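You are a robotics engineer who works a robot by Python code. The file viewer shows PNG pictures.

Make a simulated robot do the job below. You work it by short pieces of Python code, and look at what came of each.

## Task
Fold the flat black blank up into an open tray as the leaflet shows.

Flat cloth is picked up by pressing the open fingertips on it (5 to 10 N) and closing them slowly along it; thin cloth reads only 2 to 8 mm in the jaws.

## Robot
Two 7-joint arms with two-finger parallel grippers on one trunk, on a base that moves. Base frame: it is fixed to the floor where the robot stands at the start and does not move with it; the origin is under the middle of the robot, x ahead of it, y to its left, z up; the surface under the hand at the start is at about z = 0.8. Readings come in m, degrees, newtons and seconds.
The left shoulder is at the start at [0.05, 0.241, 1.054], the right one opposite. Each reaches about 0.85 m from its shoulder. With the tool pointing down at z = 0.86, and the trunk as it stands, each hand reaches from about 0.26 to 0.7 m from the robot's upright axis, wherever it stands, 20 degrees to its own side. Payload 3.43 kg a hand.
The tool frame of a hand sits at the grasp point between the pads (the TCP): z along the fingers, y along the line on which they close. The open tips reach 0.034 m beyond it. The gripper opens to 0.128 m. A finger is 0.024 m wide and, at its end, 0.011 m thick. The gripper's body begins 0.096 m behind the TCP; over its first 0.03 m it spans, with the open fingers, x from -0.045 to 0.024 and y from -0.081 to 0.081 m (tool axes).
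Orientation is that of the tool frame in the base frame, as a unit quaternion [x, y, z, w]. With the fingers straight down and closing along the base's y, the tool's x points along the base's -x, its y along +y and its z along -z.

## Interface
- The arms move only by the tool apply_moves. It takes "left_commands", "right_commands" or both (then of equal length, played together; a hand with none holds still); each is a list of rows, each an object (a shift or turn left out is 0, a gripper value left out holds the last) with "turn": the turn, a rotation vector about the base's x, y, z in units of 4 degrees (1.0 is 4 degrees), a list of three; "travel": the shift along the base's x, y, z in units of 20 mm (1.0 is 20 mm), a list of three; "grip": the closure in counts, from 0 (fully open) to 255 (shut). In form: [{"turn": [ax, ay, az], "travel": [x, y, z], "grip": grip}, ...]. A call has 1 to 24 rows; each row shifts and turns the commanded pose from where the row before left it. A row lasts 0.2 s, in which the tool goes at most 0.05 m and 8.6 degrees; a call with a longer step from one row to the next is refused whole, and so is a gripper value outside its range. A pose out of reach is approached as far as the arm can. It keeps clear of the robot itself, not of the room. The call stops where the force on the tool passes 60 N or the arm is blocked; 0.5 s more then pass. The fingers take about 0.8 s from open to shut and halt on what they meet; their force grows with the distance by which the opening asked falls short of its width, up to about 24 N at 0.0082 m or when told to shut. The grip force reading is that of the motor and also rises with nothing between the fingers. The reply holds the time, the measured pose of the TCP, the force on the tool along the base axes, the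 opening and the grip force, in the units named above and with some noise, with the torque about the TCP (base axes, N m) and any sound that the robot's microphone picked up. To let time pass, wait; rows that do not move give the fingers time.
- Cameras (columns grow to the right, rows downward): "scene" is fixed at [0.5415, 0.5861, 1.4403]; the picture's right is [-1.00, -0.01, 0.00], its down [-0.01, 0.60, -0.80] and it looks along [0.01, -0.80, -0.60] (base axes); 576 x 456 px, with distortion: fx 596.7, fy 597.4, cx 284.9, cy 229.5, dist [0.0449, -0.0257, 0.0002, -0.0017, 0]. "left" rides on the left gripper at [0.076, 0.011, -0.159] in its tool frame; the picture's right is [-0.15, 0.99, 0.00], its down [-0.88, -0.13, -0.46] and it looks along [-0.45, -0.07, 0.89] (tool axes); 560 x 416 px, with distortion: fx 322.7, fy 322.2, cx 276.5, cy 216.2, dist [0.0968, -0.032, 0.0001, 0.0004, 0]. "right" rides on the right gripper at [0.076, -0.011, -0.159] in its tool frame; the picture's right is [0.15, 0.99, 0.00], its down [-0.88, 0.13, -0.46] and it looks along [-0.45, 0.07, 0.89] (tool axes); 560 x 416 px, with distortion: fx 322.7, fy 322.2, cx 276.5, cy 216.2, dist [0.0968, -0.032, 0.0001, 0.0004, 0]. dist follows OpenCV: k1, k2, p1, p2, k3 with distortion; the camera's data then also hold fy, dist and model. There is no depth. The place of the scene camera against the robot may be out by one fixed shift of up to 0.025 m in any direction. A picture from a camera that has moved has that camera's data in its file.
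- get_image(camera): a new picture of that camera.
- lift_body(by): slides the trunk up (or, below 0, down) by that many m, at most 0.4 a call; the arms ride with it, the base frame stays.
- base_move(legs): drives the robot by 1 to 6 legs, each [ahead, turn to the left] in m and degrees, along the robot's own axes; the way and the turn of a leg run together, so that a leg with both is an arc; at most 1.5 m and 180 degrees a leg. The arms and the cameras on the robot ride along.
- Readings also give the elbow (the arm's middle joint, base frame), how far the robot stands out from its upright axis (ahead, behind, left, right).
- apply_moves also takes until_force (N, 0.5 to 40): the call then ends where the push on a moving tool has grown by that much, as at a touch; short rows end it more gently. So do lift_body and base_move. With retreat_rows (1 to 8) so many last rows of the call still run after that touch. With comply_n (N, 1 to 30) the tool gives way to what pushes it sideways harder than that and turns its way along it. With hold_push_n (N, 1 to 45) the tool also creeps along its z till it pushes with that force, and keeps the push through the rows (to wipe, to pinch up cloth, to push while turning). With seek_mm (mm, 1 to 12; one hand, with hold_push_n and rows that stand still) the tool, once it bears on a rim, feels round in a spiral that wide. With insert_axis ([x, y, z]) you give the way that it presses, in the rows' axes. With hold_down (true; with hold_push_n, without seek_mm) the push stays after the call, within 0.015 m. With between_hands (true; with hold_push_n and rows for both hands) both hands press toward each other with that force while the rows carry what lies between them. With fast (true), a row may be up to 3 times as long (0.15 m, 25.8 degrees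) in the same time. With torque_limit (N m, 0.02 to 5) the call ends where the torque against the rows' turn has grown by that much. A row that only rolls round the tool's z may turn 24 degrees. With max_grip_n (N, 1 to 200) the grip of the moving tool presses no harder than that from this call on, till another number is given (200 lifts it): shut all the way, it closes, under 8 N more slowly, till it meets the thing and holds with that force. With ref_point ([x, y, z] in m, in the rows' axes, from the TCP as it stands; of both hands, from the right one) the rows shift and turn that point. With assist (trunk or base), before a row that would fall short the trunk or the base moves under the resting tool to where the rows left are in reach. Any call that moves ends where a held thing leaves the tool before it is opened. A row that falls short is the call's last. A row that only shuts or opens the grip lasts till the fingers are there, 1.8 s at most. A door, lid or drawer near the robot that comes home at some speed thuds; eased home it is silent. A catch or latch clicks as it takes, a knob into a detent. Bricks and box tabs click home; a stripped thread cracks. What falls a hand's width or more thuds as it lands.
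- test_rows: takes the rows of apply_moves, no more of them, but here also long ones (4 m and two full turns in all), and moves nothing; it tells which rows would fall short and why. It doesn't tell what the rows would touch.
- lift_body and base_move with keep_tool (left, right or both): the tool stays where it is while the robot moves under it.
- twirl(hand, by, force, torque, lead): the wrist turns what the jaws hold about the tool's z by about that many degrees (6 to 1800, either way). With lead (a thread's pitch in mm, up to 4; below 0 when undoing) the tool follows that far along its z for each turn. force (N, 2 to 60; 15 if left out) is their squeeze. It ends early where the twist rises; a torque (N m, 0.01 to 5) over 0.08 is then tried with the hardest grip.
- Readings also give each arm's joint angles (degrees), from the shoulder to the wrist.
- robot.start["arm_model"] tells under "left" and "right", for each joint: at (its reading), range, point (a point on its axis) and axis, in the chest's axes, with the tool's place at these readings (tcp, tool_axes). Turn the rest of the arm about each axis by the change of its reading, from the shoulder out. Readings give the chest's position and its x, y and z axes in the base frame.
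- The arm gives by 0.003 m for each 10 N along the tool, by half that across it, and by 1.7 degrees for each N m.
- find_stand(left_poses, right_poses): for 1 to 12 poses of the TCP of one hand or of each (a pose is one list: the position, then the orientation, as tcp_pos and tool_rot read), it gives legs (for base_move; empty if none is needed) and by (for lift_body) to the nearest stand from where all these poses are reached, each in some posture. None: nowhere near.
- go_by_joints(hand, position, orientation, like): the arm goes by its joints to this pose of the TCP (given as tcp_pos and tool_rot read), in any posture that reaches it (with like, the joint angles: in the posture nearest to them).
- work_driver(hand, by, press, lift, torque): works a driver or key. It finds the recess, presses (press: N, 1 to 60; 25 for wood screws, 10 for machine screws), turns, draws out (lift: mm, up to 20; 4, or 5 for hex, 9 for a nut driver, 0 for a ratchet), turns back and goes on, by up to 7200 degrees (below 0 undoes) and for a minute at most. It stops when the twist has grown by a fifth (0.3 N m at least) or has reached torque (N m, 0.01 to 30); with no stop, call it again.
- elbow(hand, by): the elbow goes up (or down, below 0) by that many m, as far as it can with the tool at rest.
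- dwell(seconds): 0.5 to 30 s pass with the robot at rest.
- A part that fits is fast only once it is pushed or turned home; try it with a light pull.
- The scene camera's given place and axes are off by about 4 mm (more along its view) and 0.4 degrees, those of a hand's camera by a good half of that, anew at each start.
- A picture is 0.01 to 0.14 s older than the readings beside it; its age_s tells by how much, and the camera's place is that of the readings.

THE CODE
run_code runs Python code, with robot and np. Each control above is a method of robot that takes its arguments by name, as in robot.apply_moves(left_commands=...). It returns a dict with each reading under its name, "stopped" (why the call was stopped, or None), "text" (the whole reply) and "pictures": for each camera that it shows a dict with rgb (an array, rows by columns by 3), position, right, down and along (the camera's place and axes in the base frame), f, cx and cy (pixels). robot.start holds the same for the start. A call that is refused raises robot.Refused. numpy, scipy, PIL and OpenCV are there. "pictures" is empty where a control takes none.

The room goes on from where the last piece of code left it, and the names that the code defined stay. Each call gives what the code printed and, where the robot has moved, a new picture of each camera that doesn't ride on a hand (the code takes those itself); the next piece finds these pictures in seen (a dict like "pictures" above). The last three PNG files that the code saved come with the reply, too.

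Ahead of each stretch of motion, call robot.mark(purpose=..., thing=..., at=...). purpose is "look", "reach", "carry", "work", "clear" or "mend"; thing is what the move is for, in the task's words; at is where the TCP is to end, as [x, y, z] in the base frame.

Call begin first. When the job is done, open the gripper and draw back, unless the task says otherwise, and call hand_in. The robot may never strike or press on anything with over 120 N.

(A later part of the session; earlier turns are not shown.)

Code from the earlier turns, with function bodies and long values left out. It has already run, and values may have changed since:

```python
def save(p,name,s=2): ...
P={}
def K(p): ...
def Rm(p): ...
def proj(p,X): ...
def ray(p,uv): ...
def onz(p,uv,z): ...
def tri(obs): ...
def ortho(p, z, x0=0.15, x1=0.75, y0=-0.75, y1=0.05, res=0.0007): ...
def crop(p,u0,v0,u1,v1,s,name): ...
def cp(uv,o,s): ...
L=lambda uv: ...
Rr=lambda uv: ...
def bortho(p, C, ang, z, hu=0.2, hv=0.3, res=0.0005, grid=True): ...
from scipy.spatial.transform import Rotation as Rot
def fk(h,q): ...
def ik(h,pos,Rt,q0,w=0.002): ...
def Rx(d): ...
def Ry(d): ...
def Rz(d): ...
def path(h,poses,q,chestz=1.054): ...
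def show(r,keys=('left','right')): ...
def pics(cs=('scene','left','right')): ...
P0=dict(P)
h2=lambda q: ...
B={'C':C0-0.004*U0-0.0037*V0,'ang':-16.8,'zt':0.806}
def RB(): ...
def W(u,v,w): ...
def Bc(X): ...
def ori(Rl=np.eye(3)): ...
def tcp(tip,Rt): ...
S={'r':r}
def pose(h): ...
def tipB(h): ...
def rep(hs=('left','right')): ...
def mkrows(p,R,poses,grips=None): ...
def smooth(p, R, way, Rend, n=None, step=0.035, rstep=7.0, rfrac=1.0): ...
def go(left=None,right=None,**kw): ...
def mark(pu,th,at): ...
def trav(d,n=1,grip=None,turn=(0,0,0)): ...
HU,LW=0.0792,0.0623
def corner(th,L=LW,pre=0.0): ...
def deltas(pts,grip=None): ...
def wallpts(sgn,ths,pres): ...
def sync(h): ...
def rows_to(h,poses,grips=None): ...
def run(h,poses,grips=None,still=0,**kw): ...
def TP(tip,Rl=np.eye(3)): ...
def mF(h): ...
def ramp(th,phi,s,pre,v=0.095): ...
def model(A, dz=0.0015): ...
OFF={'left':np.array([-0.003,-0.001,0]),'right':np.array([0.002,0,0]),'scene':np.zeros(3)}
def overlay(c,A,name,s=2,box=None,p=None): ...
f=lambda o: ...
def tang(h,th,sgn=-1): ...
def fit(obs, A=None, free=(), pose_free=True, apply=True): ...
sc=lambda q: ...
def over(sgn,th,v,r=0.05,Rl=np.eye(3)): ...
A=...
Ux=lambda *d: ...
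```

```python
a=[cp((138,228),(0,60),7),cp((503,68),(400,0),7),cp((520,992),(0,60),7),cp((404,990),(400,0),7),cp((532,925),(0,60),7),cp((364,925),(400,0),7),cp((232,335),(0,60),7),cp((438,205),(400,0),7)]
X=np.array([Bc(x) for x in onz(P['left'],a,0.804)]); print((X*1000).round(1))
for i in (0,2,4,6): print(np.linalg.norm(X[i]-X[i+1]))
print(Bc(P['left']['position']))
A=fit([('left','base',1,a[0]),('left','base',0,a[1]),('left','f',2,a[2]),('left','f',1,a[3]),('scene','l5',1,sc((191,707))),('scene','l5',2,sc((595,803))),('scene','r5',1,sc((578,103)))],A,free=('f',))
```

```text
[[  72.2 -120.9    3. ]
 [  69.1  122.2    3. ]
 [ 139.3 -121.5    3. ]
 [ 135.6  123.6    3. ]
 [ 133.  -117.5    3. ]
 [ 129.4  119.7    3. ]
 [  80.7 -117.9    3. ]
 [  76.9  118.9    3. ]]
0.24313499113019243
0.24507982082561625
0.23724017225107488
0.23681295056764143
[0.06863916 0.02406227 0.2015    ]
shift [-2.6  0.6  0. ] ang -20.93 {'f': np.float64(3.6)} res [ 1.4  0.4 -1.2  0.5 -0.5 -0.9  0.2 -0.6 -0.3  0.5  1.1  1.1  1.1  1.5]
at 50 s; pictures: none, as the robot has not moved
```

```python
B['C']=B['C']+RB()@np.array([0.0013,0,0]); A['f']=0
def edge(th,pre,v=0.012,tilt=0):
    c=corner(th,pre=pre); return TP((HU+c[0]+0.012,v,0.0015+c[1]-0.0005+0.011*np.sin(np.radians(tilt))),Rx(-tilt))
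ps0=[TP((0.155,0.012,0.007)),TP((0.159,0.012,0.002)),TP((0.157,0.012,-0.0025)),TP((0.150,0.012,-0.0025)),TP((0.1455,0.012,-0.0025))]
ps1=[edge(9,.0085),edge(26,.0085),edge(48,.007),edge(70,.0055),edge(92,.004,tilt=2),edge(112,.003,tilt=7),edge(128,.003,tilt=11),edge(139,.003,tilt=12)]
tr=robot.test_rows(left_commands=rows_to('left',ps0+ps1))['text']; print(tr)
if 'every row' in tr:
    mark('mend','side wall 2 (far)',ps1[-1][0])
    run('left',ps0+ps1,still=2); rep(); print(mF('left'),tang('left',137,1))
    pics(); A['f']=137; overlay('right',A,'r.png'); overlay('left',A,'l.png'); overlay('scene',A,'s.png',5,(250,90,460,260))
```

```text
every row is in reach
t 53.8 stopped: None []
  left tip [49.2 11.6 44.1] rot [-11.9   0.4   0.2] F [0.5 0.6 1. ] T [-0.01  0.01  0.05] w 0.0 gf 18.5 q [96, 19, -88, 84, -78, 84, -120]
  right tip [ -9.5 -54.9   4.4] rot [33.3  0.1  4.1] F [ 1.6 -3.  37.5] T [0.24 0.11 0.08] w 0.0 gf 18.1 q [-56, 142, 42, 115, -45, 31, -140]
[-0.01 -0.01  0.  ] tangential -0.01 radial -0.01
at 54 s; pictures: scene, r.png, l.png, s.png
```

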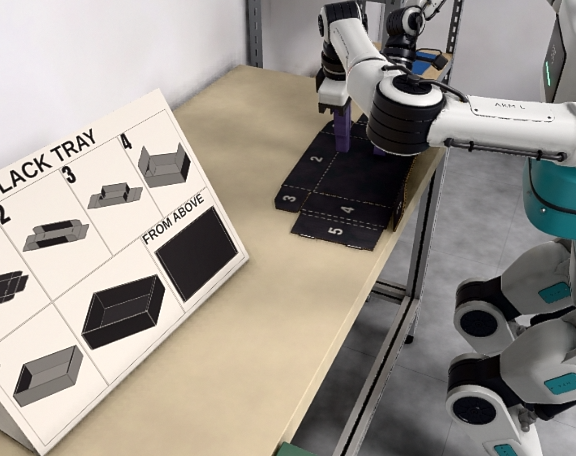

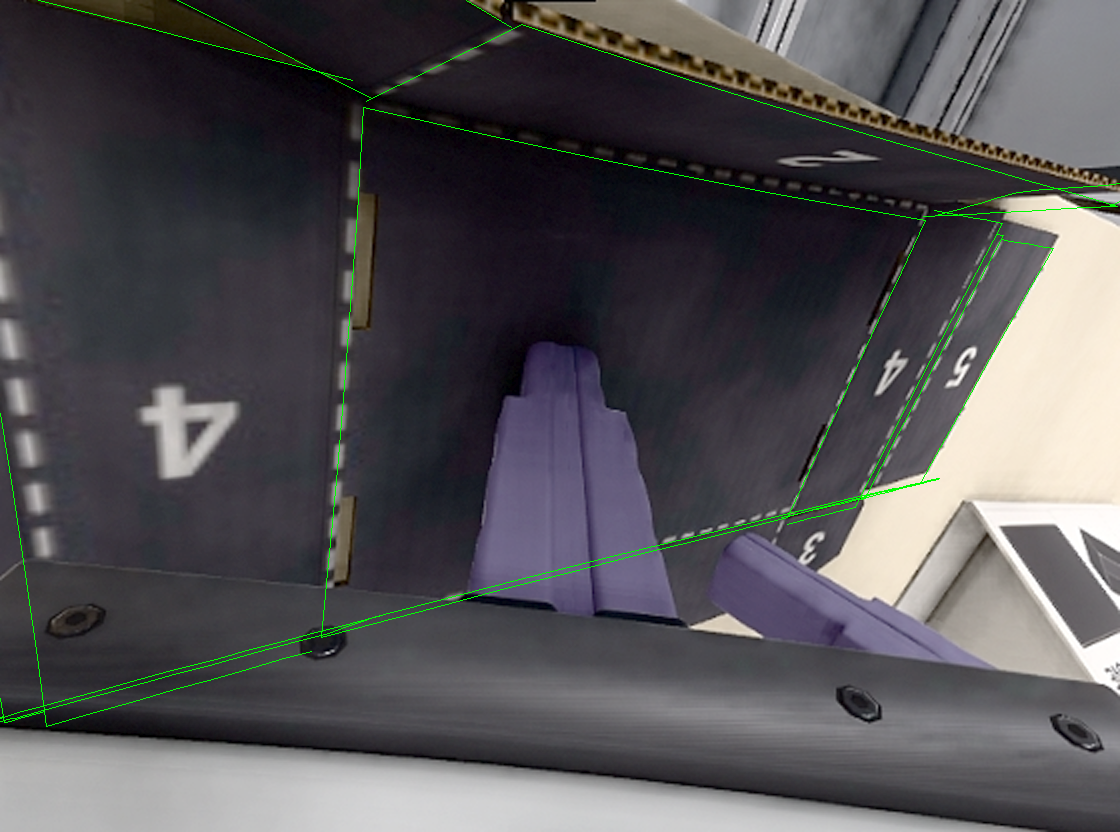

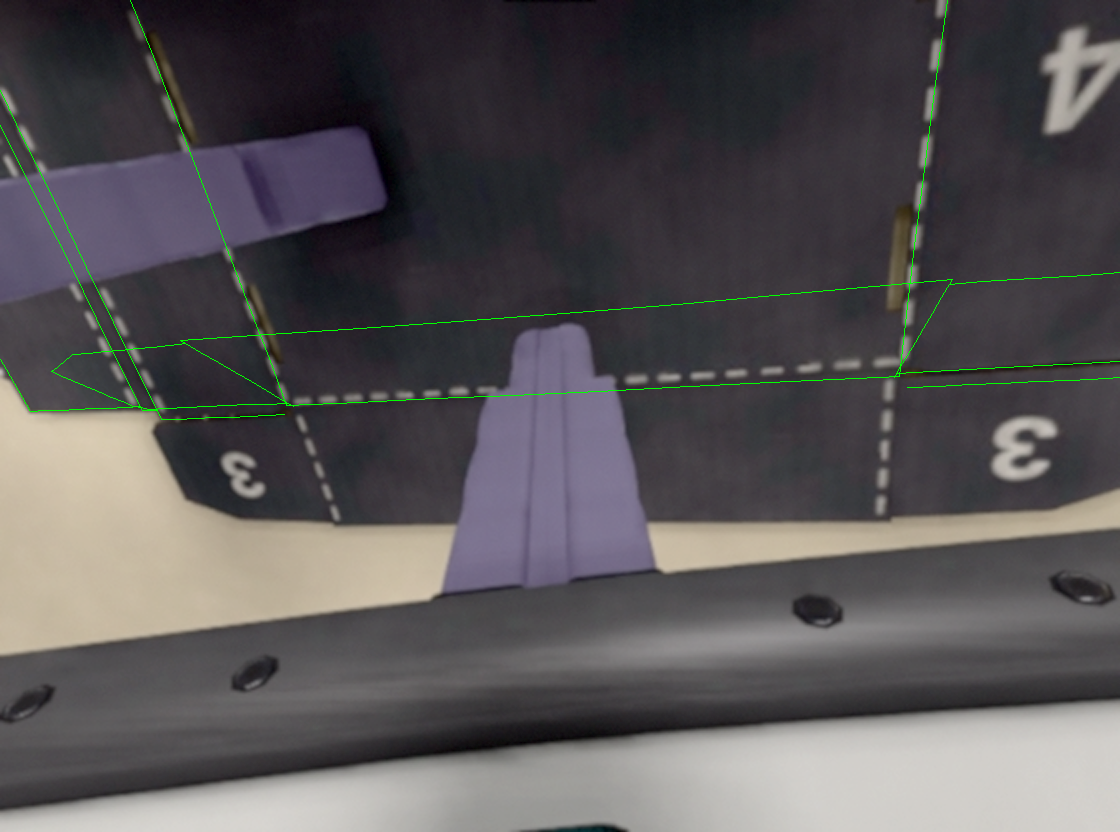

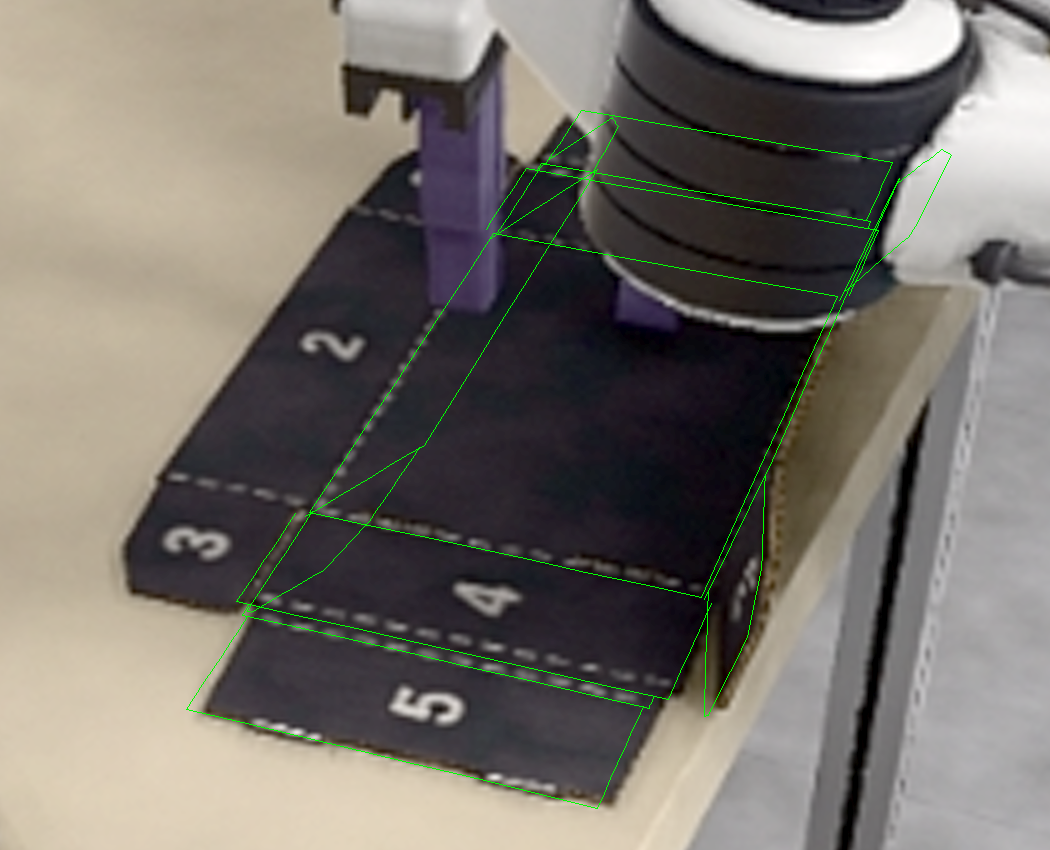

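```python
A['f']=0
A=fit([('left','base',1,h2((287,404))),('left','base',0,h2((906,360))),('left','f',2,h2((334,524))),('left','f',1,h2((890,520))),('scene','l5',1,sc((206,712))),('scene','l5',2,sc((615,806))),
 ('right','base',2,h2((356,100))),('right','base',3,h2((925,207))),('right','l5',2,h2((1057,236))),('right','n',2,h2((515,16)))],A,free=('n',))
print(B)
def edgepts(p,c,uv):
    X=onz(p,uv,0.8006)-RB()@OFF[c]; return X
nT=np.array([np.cos(np.radians(-24.2)),np.sin(np.radians(-24.2)),0])
crop(P0['right'],250,80,560,190,4,'r.png')
crop(P['scene'],280,130,480,456,3,'s.png')
rep()
```

```text
shift [-3.  -0.1  0. ] ang -20.05 {'n': np.float64(75.3)} res [ 0.3 -0.7 -1.   1.1  0.6  0.4 -0.9  0.5 -0.6  0.6  0.5  0.9  0.9  0.
  2.2  0.4  1.3 -0.8 -0.8 -0. ]
{'C': array([ 0.38180448, -0.45190968,  0.809     ]), 'ang': np.float64(-20.0464899889657), 'zt': 0.801}
t 53.8 stopped: None []
  left tip [52.4 10.9 44.1] rot [-11.9   0.5  -0.7] F [0.5 0.6 1. ] T [-0.01  0.01  0.05] w 0.0 gf 18.5 q [96, 19, -88, 84, -78, 84, -120]
  right tip [ -7.3 -54.7   4.4] rot [33.3 -0.1  3.3] F [ 1.5 -3.1 37.5] T [0.24 0.11 0.08] w 0.0 gf 18.1 q [-56, 142, 42, 115, -45, 31, -140]
at 54 s; pictures: r.png, s.png
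```

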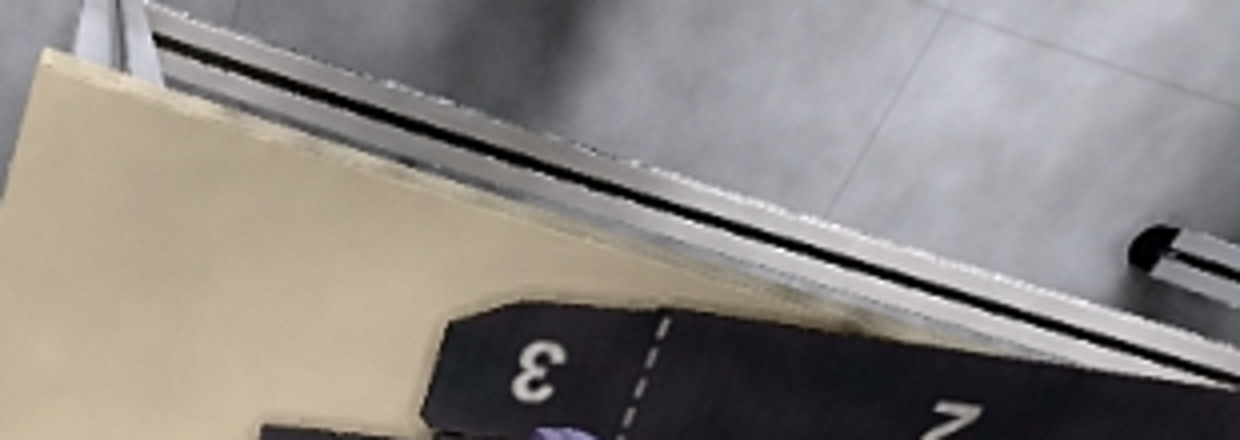

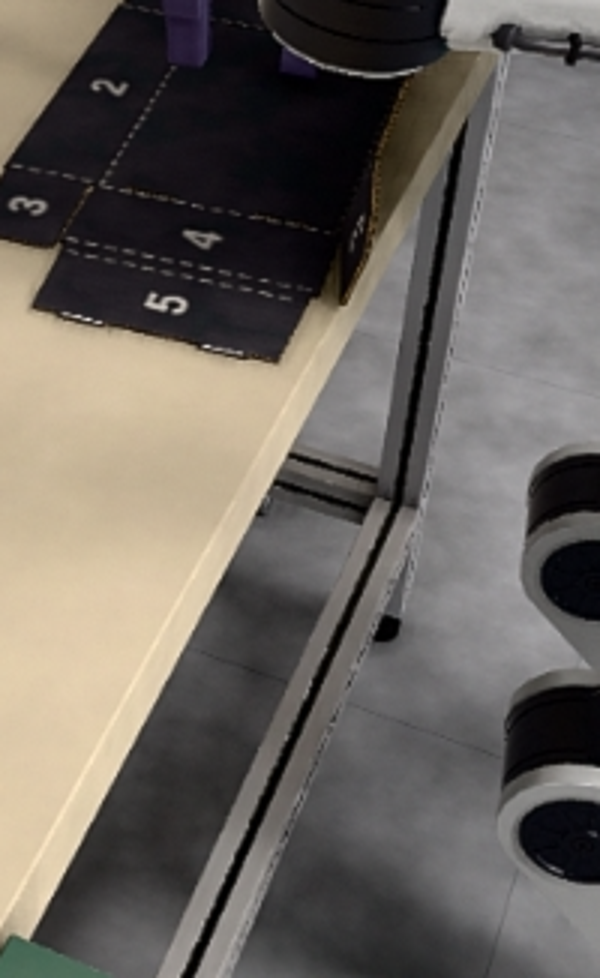

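```python
E1=edgepts(P0['right'],'right',[cp(q,(250,80),4) for q in [(42,62),(300,148),(560,230),(770,300)]])
E2=edgepts(P['scene'],'scene',[cp(q,(280,130),3) for q in [(480,55),(385,232),(300,385),(180,590),(10,905)]])
print(E1@nT,E2@nT,B['C']@nT)
for E in (E1,E2):
    d=E[-1]-E[0]; print(np.degrees(np.arctan2(d[1],d[0]))%180-90)
mark('reach','side wall 2 (far)',TP((0.10,0.035,0.005),Rx(-12))[0])
run('left',[TP((0.068,0.02,0.036),Rx(-12)),TP((0.09,0.031,0.022),Rx(-12)),TP((0.10,0.035,0.011),Rx(-12)),TP((0.10,0.035,0.007),Rx(-12))])
mark('work','side wall 2 (far)',TP((0.10,0.035,0.005),Rx(-12))[0])
go(left=trav((0,0,0),5),hold_push_n=28,insert_axis=[0,0,-1],hold_down=True); rep(); sync('left')
```

```text
[0.41867456 0.41975681 0.42051509 0.42309185] [0.42779913 0.42814457 0.42994485 0.43468988 0.43492692] 0.5334997313555511
-25.10897386201067
-24.717799175983288
t 56.2 stopped: None []
  left tip [101.3  34.4   2.9] rot [-12.2  -0.1  -0.3] F [-3.5  3.6 27.4] T [0.11 0.14 0.01] w 0.0 gf 18.6 q [91, 17, -90, 72, -81, 82, -130]
  right tip [ -7.3 -54.8   4.4] rot [33.2 -0.6  3.4] F [ 3.2 -3.3 36.3] T [ 0.2  -0.    0.08] w 0.0 gf 18.5 q [-56, 142, 42, 115, -45, 31, -140]
at 56 s; pictures: scene
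```

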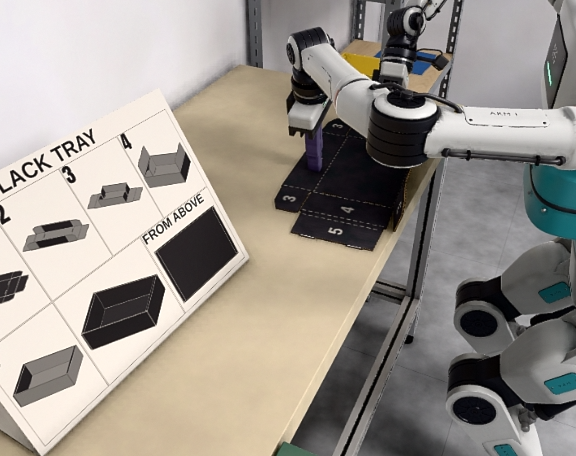

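```python
tl,tr_=pose('left')[0],pose('right')[0]
mark('carry','black blank',tl-0.06*nT+np.array([-0.012,-0.038,0]))
S['r']=robot.base_move(legs=[[-0.061,-4.5]]); rep(); print(S['r']['robot x, y, heading'],[l for l in S['r']['text'].split('\n') if 'press' in l])
tl2,tr2=pose('left')[0],pose('right')[0]
d0=tl-tr_; d1=tl2-tr2; da=np.degrees(np.arctan2(d1[1],d1[0])-np.arctan2(d0[1],d0[0])); print(da)
B['C']=np.r_[((tl2+tr2)/2+Rz(da)@(B['C']-(tl+tr_)/2))[:2],0.809]; B['ang']+=da; print(B,B['C']@nT)
sync('left'); sync('right')
pics(); overlay('right',A,'r.png'); overlay('left',A,'l.png'); overlay('scene',A,'s.png',5,(270,90,480,260))
```

```text
t 58.2 stopped: stopped in leg 1: the force on the tool passed its limit at 79 N (the readings are from after the stop); the commanded pose is now the measured one []
  left tip [86.8 22.2  5. ] rot [-11.9  -0.4  -1.7] F [-0.4  0.3 -0.1] T [-0.02  0.02 -0.03] w 0.0 gf 19.1 q [92, 18, -90, 72, -82, 82, -130]
  right tip [-24.7 -68.4   9.1] rot [33.8 -1.7  1.5] F [ 0.3 -0.3  0.6] T [ 0.    0.   -0.02] w 0.0 gf 0.1 q [-56, 141, 43, 114, -45, 32, -140]
[-0.051, -0.3252, -17.6] []
-0.5883532051711798
{'C': array([ 0.36217526, -0.45831295,  0.809     ]), 'ang': np.float64(-20.63484319413688), 'zt': 0.801} 0.5182203734881904
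at 58 s; hardest force stop 79 N; pictures: scene, r.png, l.png, s.png
```

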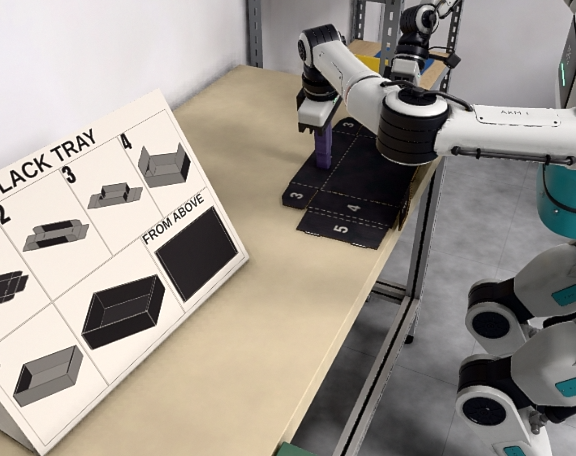

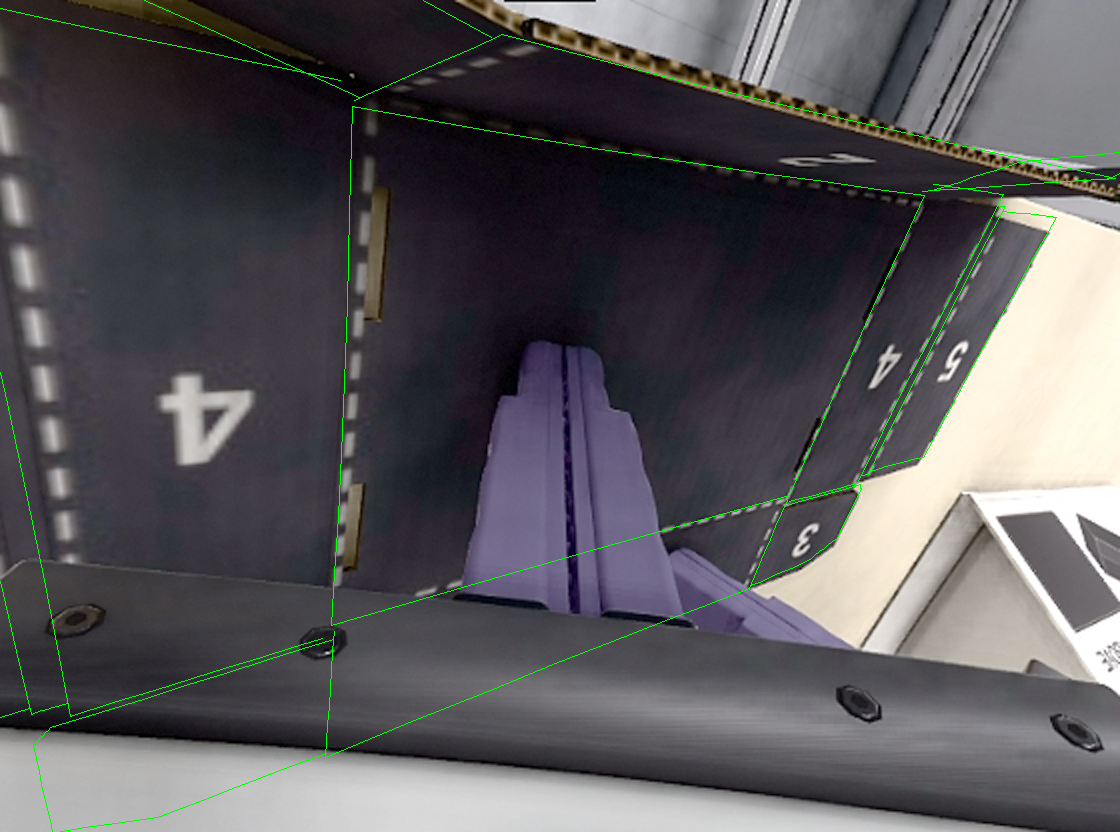

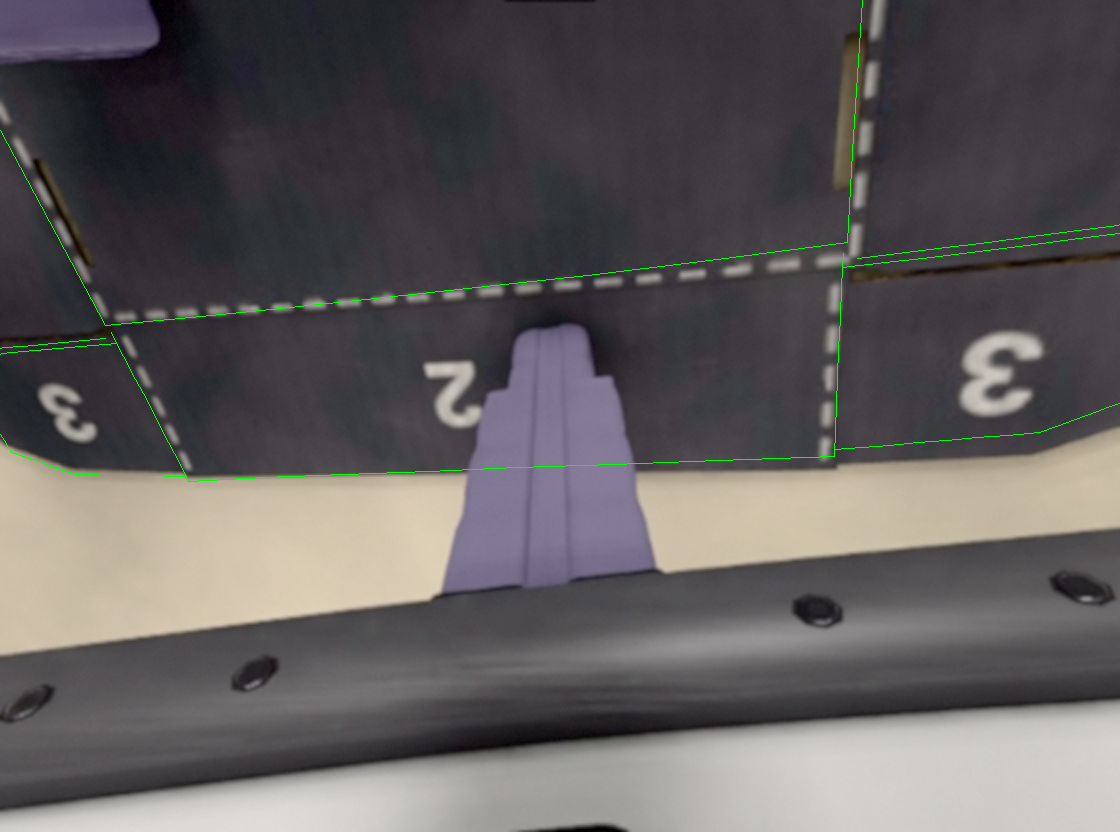

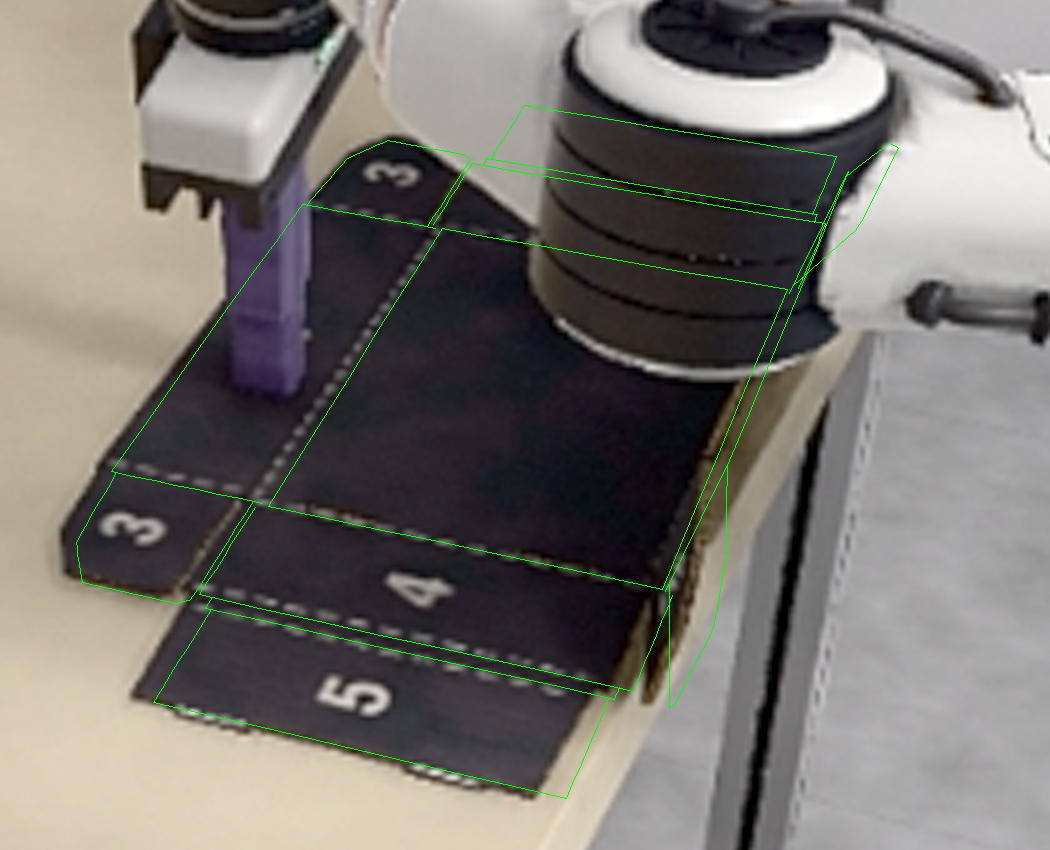

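```python
sc=lambda q:cp(q,(270,90),5); BOX=(270,90,480,260)
A=fit([('left','base',1,h2((107,318))),('left','base',0,h2((855,258))),('left','f',2,h2((186,477))),('left','f',1,h2((837,468))),('scene','l5',1,sc((131,693))),('scene','l5',2,sc((537,797))),
 ('right','base',2,h2((371,104))),('right','base',3,h2((919,201))),('right','l5',2,h2((1049,232)))],A)
print(B,B['C']@nT); rep()
da=-24.6-B['ang']; dC=(0.479-B['C']@nT-0.002)*nT
Cn=B['C']+dC
def drag(h,n=5):
    p,R=pose(h); tip=p+0.034*R[:,2]; rows=[]; prev=tip
    for s in np.linspace(0,1,n+1)[1:]:
        s=0.5*s+0.5*(3*s*s-2*s**3); q=B['C']+dC*s+Rz(da*s)@(tip-B['C'])
        rows.append({'travel':((q-prev)/0.02).tolist(),'turn':[0,0,da/n/4],'grip':255}); prev=q
    return [{'travel':[0,0,0],'grip':255}]*3+rows+[{'travel':[0,0,0]}], prev
rl,el=drag('left'); rr,er=drag('right'); print(dC,da)
mark('carry','black blank',el+[0,0,0.034])
go(rl,rr,hold_push_n=9,insert_axis=[0,0,-1]); rep()
B['C']=Cn; B['ang']+=da; sync('left'); sync('right')
pics(); overlay('right',A,'r.png'); overlay('left',A,'l.png'); overlay('scene',A,'s.png',5,BOX)
```

```text
shift [1.4 3.  0. ] ang -21.89 {} res [-0.3  1.7 -1.6 -0.6  0.5  0.5 -1.6 -0.6  0.5  1.2  1.1  0.9  1.4  0.1
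  3.   2.4  1.5 -0.5]
{'C': array([ 0.36459071, -0.45597824,  0.809     ]), 'ang': np.float64(-21.894603449583848), 'zt': 0.801} 0.5194665040835922
t 58.2 stopped: stopped in leg 1: the force on the tool passed its limit at 79 N (the readings are from after the stop); the commanded pose is now the measured one []
  left tip [100.5  35.2   5. ] rot [-11.9  -0.6   0.1] F [-0.4  0.3 -0.1] T [-0.02  0.02 -0.03] w 0.0 gf 19.1 q [92, 18, -90, 72, -82, 82, -130]
  right tip [ -8.  -59.    9.1] rot [33.9 -1.1  3.3] F [ 0.3 -0.3  0.6] T [ 0.    0.   -0.02] w 0.0 gf 0.1 q [-56, 141, 43, 114, -45, 32, -140]
[-0.03873455  0.017408   -0.        ] -2.705396550416154
t 60.5 stopped: None []
  left tip [61.7 34.1  4. ] rot [-11.9  -0.8  -2.4] F [2.5 2.1 6.6] T [ 0.05 -0.02 -0.05] w 0.0 gf 18.4 q [92, 22, -90, 84, -82, 81, -125]
  right tip [-50.5 -56.8   7.3] rot [34.  -2.3  0.8] F [ 1.4 -3.2  7.5] T [-0.05 -0.01 -0.02] w 0.0 gf 0.0 q [-48, 143, 36, 125, -49, 21, -130]
at 60 s; pictures: scene, r.png, l.png, s.png
```

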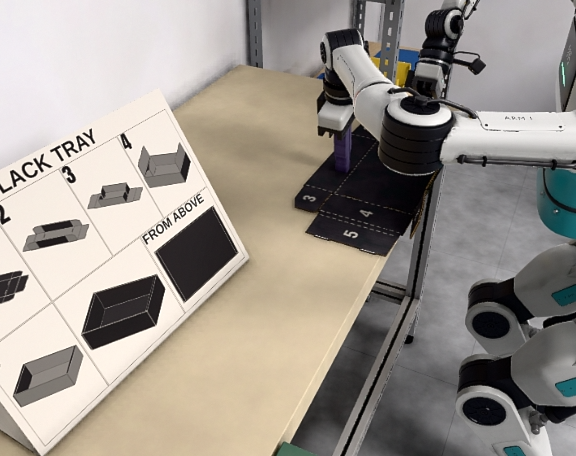

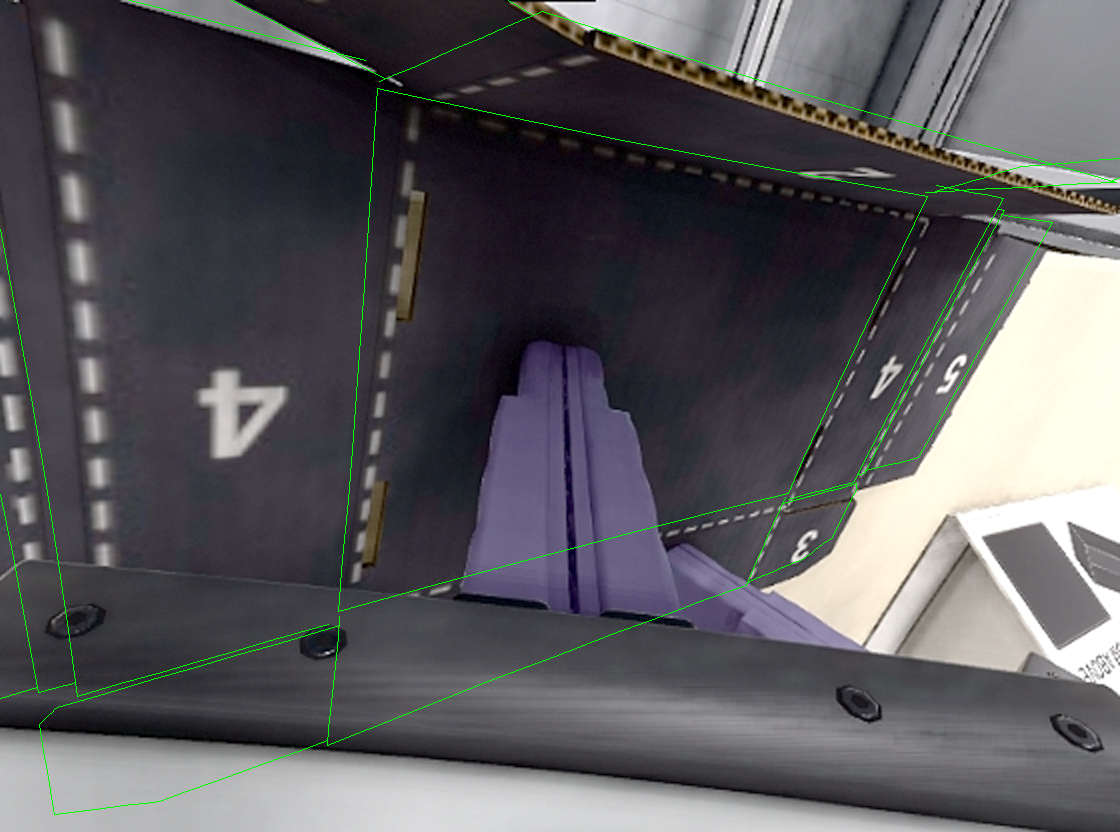

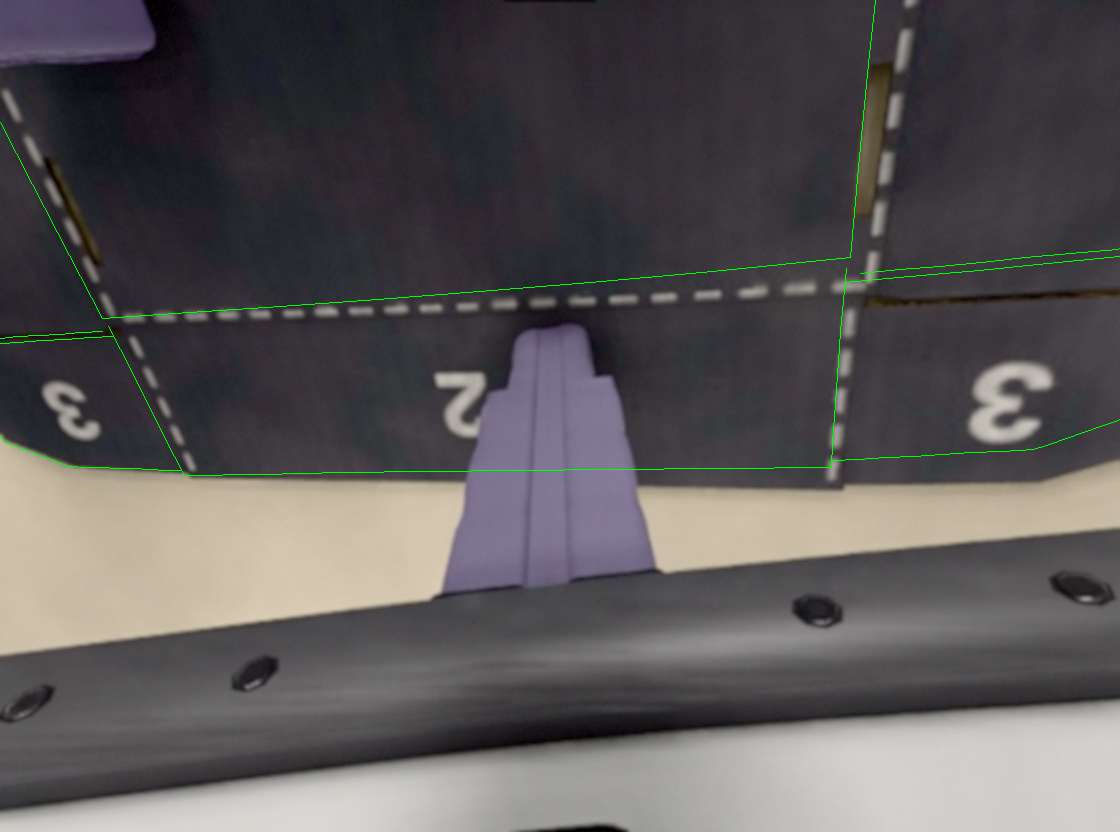

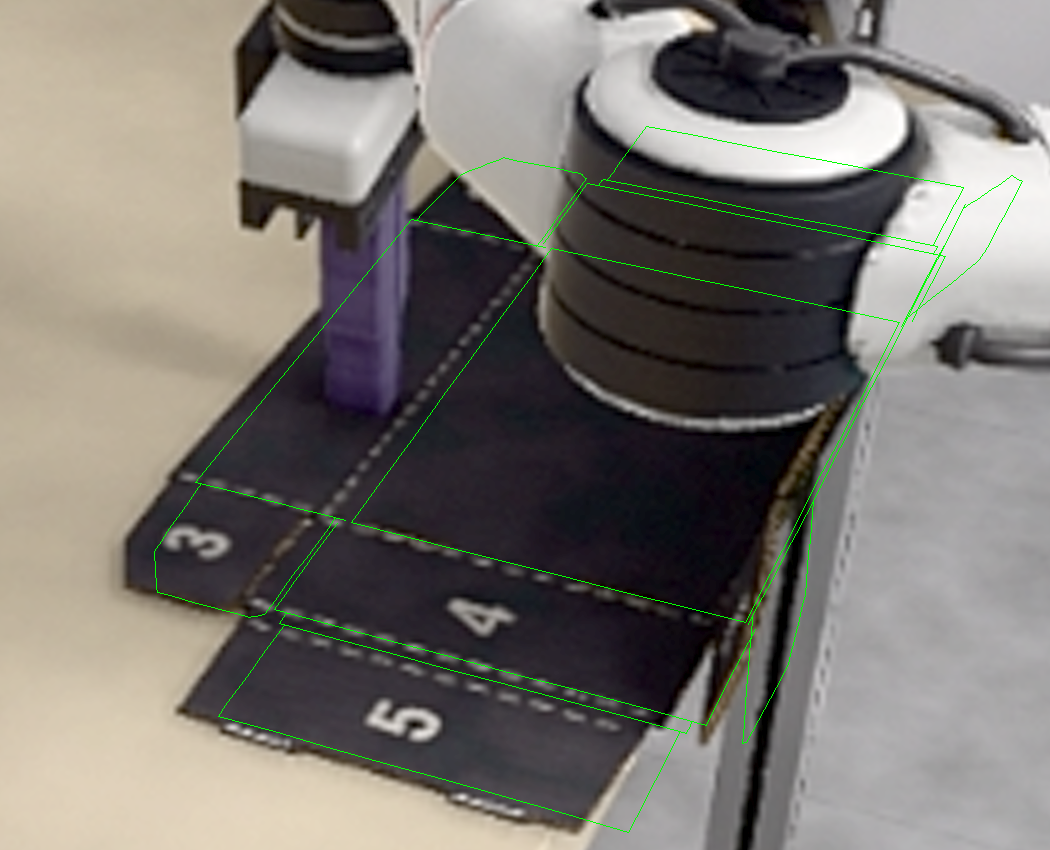

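```python
A=fit([('left','base',1,h2((117,319))),('left','base',0,h2((872,284))),('left','f',2,h2((189,476))),('left','f',1,h2((844,489))),('scene','l5',1,sc((176,711))),('scene','l5',2,sc((580,833))),
 ('right','base',2,h2((414,108))),('right','base',3,h2((926,218))),('right','l5',2,h2((1044,252))),('right','n',2,h2((596,50)))],A,free=('n',))
print(B,B['C']@nT); rep()
for X in [W(-0.074,0.255,0),W(-0.081,0,0),W(-0.074,-0.255,0)]: print((X@nT).round(4))
print([Bc(x).round(3) for x in np.r_[E1,E2]])
overlay('right',A,'r.png'); overlay('scene',A,'s.png',5,BOX)
```

```text
shift [5.1 7.6 0. ] ang -26.32 {'n': np.float64(76.4)} res [ 0.4  1.1 -1.3  1.8  2.1  1.  -1.4  0.3  0.5  0.6  0.6  0.9  2.4 -1.7
  1.1  0.4  0.9 -2.3 -1.  -0.1]
{'C': array([ 0.33366856, -0.43376167,  0.809     ]), 'ang': np.float64(-26.31664920242193), 'zt': 0.801} 0.4821547003373279
t 60.5 stopped: None []
  left tip [96.5 32.6  4. ] rot [-11.9  -1.2   2. ] F [2.3 2.3 6.6] T [ 0.05 -0.02 -0.05] w 0.0 gf 18.4 q [92, 22, -90, 84, -82, 81, -125]
  right tip [ -8.4 -66.8   7.3] rot [34.  -1.   5.1] F [ 1.6 -3.1  7.5] T [-0.05 -0.01 -0.02] w 0.0 gf 0.0 q [-48, 143, 36, 125, -49, 21, -130]
0.4176
0.4012
0.3988
[array([-0.049, -0.38 , -0.   ]), array([-0.052, -0.286, -0.   ]), array([-0.055, -0.186, -0.   ]), array([-0.055, -0.102, -0.   ]), array([-0.048, -0.172, -0.01 ]), array([-0.057,  0.078, -0.01 ]), array([-0.061,  0.246, -0.01 ]), array([-0.063,  0.422, -0.01 ]), array([-0.07 ,  0.617, -0.01 ])]
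at 60 s; pictures: r.png, s.png
```

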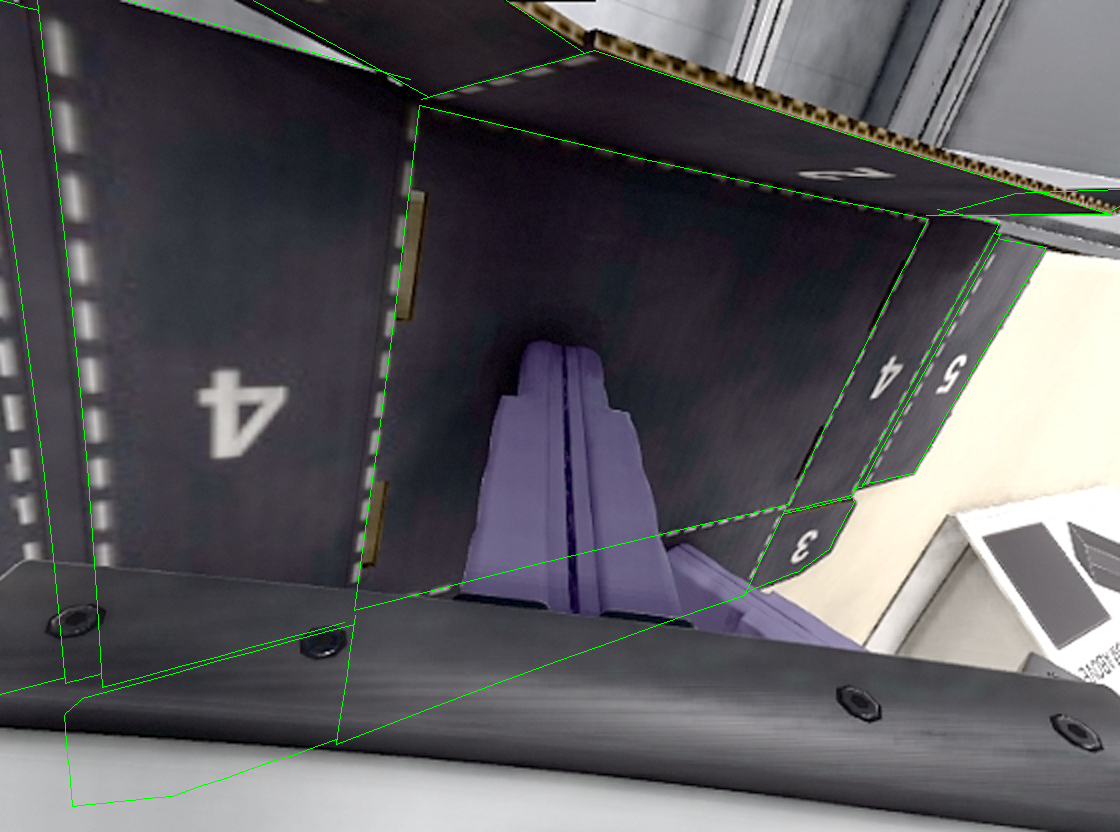

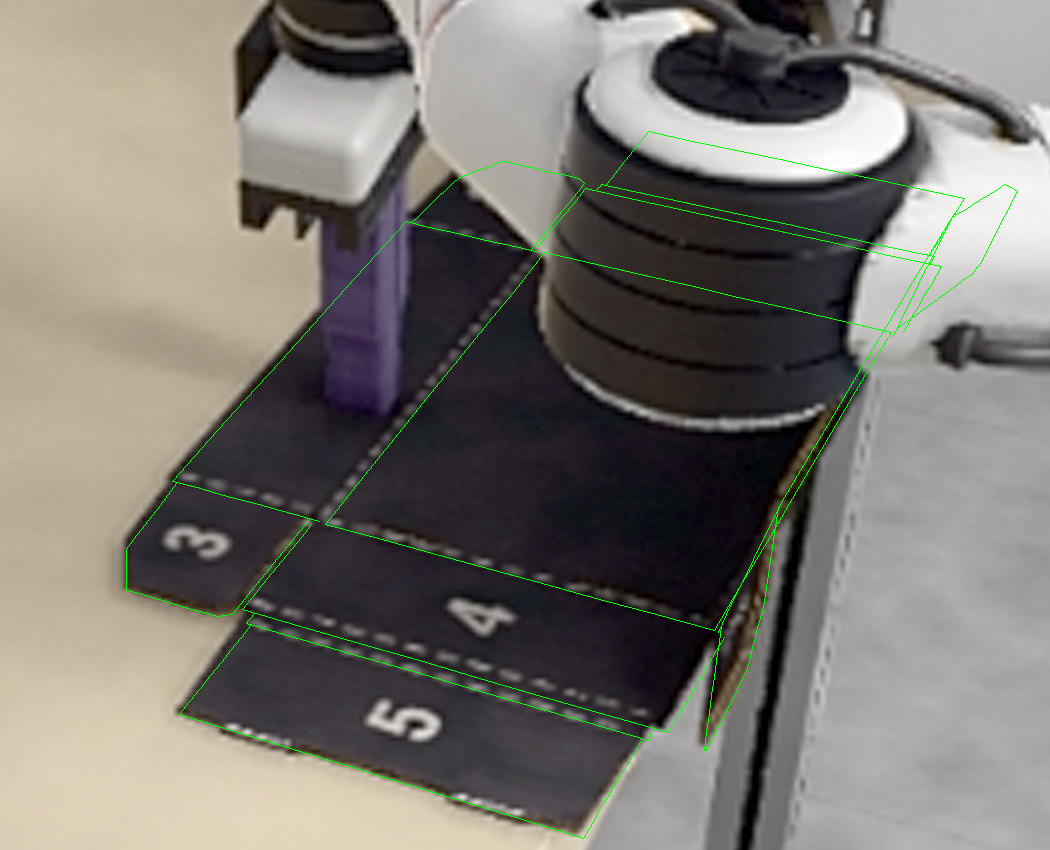

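```python
def bramp(ph,pre,s=0.015,v=-0.04,phi=20,tl=12):
    a=np.radians(ph); Lb=0.1602-pre
    Pc=np.array([HU-Lb*np.cos(a),v,0.0005+Lb*np.sin(a)]); f=np.radians(phi)
    return TP(Pc-0.012*np.array([np.cos(f),0,np.sin(f)])+s*np.array([np.sin(f),0,-np.cos(f)]),Ry(-phi)@Rx(tl))
psA=[TP((-0.02,-0.064,0.035),Rx(30)),TP((-0.045,-0.06,0.066),Ry(-2)@Rx(26)),TP((-0.08,-0.054,0.08),Ry(-5)@Rx(22)),TP((-0.112,-0.048,0.07),Ry(-10)@Rx(18)),TP((-0.118,-0.043,0.04),Ry(-15)@Rx(14)),TP((-0.106,-0.04,0.005),Ry(-19)@Rx(12)),bramp(0,-0.008)]
psB=[bramp(0,0.001),bramp(3,0.003),bramp(10,0.003),bramp(19,0.003),bramp(29,0.003),bramp(38,0.003)]
print(robot.test_rows(right_commands=rows_to('right',psA+psB))['text'])
for nm,ps in [('near ear',[TP((-0.125,-0.16,0.09)),TP((-0.125,-0.16,0.03)),TP((-0.03,-0.09,0.03))]),('far ear',[TP((0.0,-0.16,0.09)),TP((0.125,-0.16,0.03)),TP((0.03,-0.09,0.03))]),('hook',[TP((-0.02,-0.2,0.09),Rx(20)),TP((-0.082,-0.27,0.0),Rx(20)),TP((-0.082,-0.13,0.12),Rx(20)),TP((0,-0.06,0.07)),TP((0,-0.1,0.02))])]:
    print(nm,robot.test_rows(right_commands=rows_to('right',ps))['text'])
```

```text
right hand would fall short: row 4, 5, 6 (row 4: joint 1, 2 at its end (1 is at the shoulder); short by 0.009 m and 2.0 degrees; another posture of the arm reaches the last pose; with assist the robot looks for a place from which the rows are in reach)
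near ear right hand would fall short: row 3 (row 3: joint 1, 2 at its end (1 is at the shoulder); short by 0.058 m and 0.0 degrees; another posture of the arm reaches the last pose; with assist the robot looks for a place from which the rows are in reach)
far ear right hand would fall short: row 2, 3 (row 2: joint 1, 2 at its end (1 is at the shoulder); short by 0.019 m and 0.0 degrees; another posture of the arm reaches the last pose; with assist the robot looks for a place from which the rows are in reach)
hook right hand would fall short: row 4, 5 (row 4: joint 1, 2 at its end (1 is at the shoulder); short by 0.044 m and 7.0 degrees; another posture of the arm reaches the last pose; with assist the robot looks for a place from which the rows are in reach)
at 60 s; pictures: scene
```

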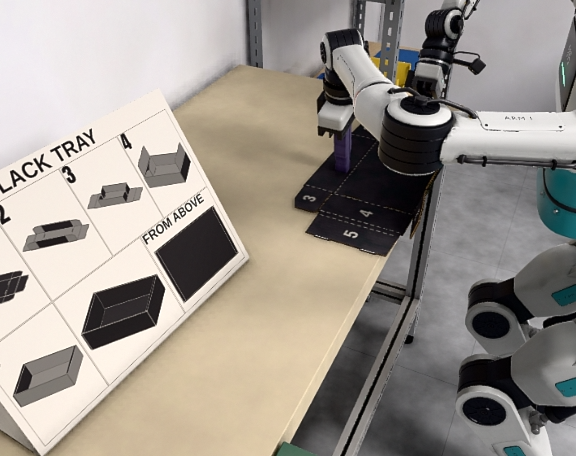

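```python
def chestT():
    r=S['r']; return np.array(r['chest position']),np.array(r['chest axes']).T
c_,Cx=chestT(); print(Cx.round(3))
if Cx[0,1]<0: Cx=Cx.T
def chestT():
    r=S['r']; M=np.array(r['chest axes']); return np.array(r['chest position']),(M.T if M[0,1]<0 else M)
def ikw(h,ps,q0):
    c,M=chestT(); return ik(h,M.T@(ps[0]-c),M.T@ps[1],np.array(q0,float))
def fkw(h,q):
    c,M=chestT(); t,R,pts=fk(h,q); return c+M@t,M@R,c+pts@M.T
qn=S['r']['right_joint angles']; print(fkw('right',qn)[0],pose('right')[0])
post=np.array([0.28,-0.92])
def sim(a,b):
    qa,e1=ikw('right',a,qn); qb,e2=ikw('right',b,[80,40,-80,125,-85,80,-95]); print(qa.round(),round(e1,2),qb.round(),round(e2,2))
    for s in np.linspace(0,1,11):
        t,R,pts=fkw('right',qa+(qb-qa)*s); d=b[0]-a[0]; k=np.clip((t-a[0])@d/(d@d),0,1)
        print(round(s,1),'tip',Bc(t+0.034*R[:,2]).round(2),'wrist',Bc(pts[5]).round(2),'post %.2f'%min(np.linalg.norm(x[:2]-post) for x in [t,pts[5],pts[3]]),'off line %.2f'%np.linalg.norm(t-a[0]-k*d))
    return qb
a=TP((-0.03,-0.12,0.12),Rx(25)); b=TP((-0.125,-0.07,0.11),Ry(-6)@Rx(15))
qb=sim(a,b)
```

```text
[[ 0.953  0.302 -0.001]
 [-0.302  0.953  0.   ]
 [ 0.001  0.     1.   ]]
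[ 0.28817207 -0.50872322  0.8359269 ] [ 0.2884 -0.5071  0.8365]
[ -25.  137.   39.  127.  -38.   47. -123.] 0.0 [102.  31. -71. 138. -76.  88. -62.] 0.0
0.0 tip [-0.03 -0.12  0.12] wrist [-0.03 -0.23  0.36] post 0.30 off line 0.00
0.1 tip [-0.   -0.18  0.14] wrist [-0.03 -0.3   0.38] post 0.26 off line 0.07
0.2 tip [ 0.   -0.22  0.16] wrist [-0.05 -0.35  0.38] post 0.24 off line 0.11
0.3 tip [-0.   -0.23  0.16] wrist [-0.05 -0.39  0.37] post 0.23 off line 0.12
0.4 tip [-0.01 -0.22  0.16] wrist [-0.06 -0.4   0.35] post 0.23 off line 0.11
0.5 tip [-0.02 -0.19  0.15] wrist [-0.05 -0.38  0.34] post 0.23 off line 0.08
0.6 tip [-0.05 -0.15  0.15] wrist [-0.05 -0.35  0.34] post 0.24 off line 0.05
0.7 tip [-0.07 -0.11  0.15] wrist [-0.05 -0.3   0.35] post 0.27 off line 0.03
0.8 tip [-0.1  -0.08  0.14] wrist [-0.07 -0.24  0.36] post 0.25 off line 0.03
0.9 tip [-0.12 -0.07  0.13] wrist [-0.11 -0.19  0.37] post 0.21 off line 0.02
1.0 tip [-0.13 -0.07  0.11] wrist [-0.15 -0.14  0.37] post 0.20 off line 0.00
at 60 s; pictures: none, as the robot has not moved
```

```python
a=TP((-0.02,-0.085,0.085),Rx(28)); b=TP((-0.128,-0.055,0.07),Ry(-10)@Rx(15))
qb=sim(a,b)
mark('work','side wall 2 (far)',pose('left')[0])
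go(left=trav((0,0,0),4),hold_push_n=28,insert_axis=[0,0,-1],hold_down=True); sync('left')
mark('reach','black blank (near edge of base)',bramp(0,0)[0])
sync('right')
run('right',[TP((-0.010,-0.069,0.025),Rx(33)),TP((-0.015,-0.076,0.058),Rx(30)),a],grips=[250,255,255]); rep()
S['r']=robot.go_by_joints(hand='right',position=b[0].tolist(),orientation=Rot.from_matrix(b[1]).as_quat().tolist(),like=qb.tolist()); rep(); sync('right')
psA=[TP((-0.123,-0.048,0.04),Ry(-15)@Rx(13)),TP((-0.108,-0.042,0.005),Ry(-19)@Rx(12)),bramp(0,-0.008)]
print(robot.test_rows(right_commands=rows_to('right',psA+psB))['text'])
pics(); overlay('right',A,'r.png'); overlay('left',A,'l.png')
```

```text
[ -33.  143.   40.  126.  -41.   37. -122.] 0.0 [ 97.  25. -76. 142. -89.  89. -55.] 0.0
0.0 tip [-0.02 -0.08  0.08] wrist [-0.02 -0.21  0.32] post 0.30 off line 0.00
0.1 tip [ 0.02 -0.16  0.11] wrist [-0.02 -0.29  0.35] post 0.26 off line 0.08
0.2 tip [ 0.02 -0.21  0.12] wrist [-0.03 -0.35  0.35] post 0.23 off line 0.14
0.3 tip [ 0.02 -0.23  0.12] wrist [-0.04 -0.38  0.34] post 0.22 off line 0.16
0.4 tip [ 0.   -0.22  0.12] wrist [-0.05 -0.39  0.32] post 0.23 off line 0.14
0.5 tip [-0.01 -0.19  0.11] wrist [-0.05 -0.37  0.3 ] post 0.23 off line 0.11
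0.6 tip [-0.04 -0.14  0.11] wrist [-0.05 -0.33  0.3 ] post 0.25 off line 0.07
0.7 tip [-0.07 -0.1   0.11] wrist [-0.06 -0.28  0.3 ] post 0.29 off line 0.04
0.8 tip [-0.1  -0.06  0.1 ] wrist [-0.08 -0.22  0.32] post 0.24 off line 0.02
0.9 tip [-0.13 -0.05  0.09] wrist [-0.12 -0.17  0.33] post 0.20 off line 0.01
1.0 tip [-0.13 -0.05  0.07] wrist [-0.17 -0.13  0.33] post 0.20 off line 0.00
t 63.3 stopped: None []
  left tip [96.6 33.3  2.2] rot [-12.1  -1.4   2. ] F [-1.5  3.9 28.3] T [ 0.14  0.16 -0.02] w 0.0 gf 18.6 q [91, 22, -90, 84, -82, 81, -126]
  right tip [-18.9 -84.   79.9] rot [27.9  0.7 -0.1] F [ 0.1 -0.  -0.2] T [-0.01  0.02  0.  ] w 0.0 gf 18.4 q [-40, 138, 46, 125, -49, 41, -116]
Traceback (most recent call last):
  File "code42", line 9, in <module>
    S['r']=robot.go_by_joints(hand='right',position=b[0].tolist(),orientation=Rot.from_matrix(b[1]).as_quat().tolist(),like=qb.tolist()); rep(); sync('right')
           ~~~~~~~~~~~~~~~~~~^^^^^^^^^^^^^^^^^^^^^^^^^^^^^^^^^^^^^^^^^^^^^^^^^^^^^^^^^^^^^^^^^^^^^^^^^^^^^^^^^^^^^^^^^^^^^^^^^^^^^^^^^^^
Refused: it found no way there; nothing moved
at 63 s; pictures: scene
```

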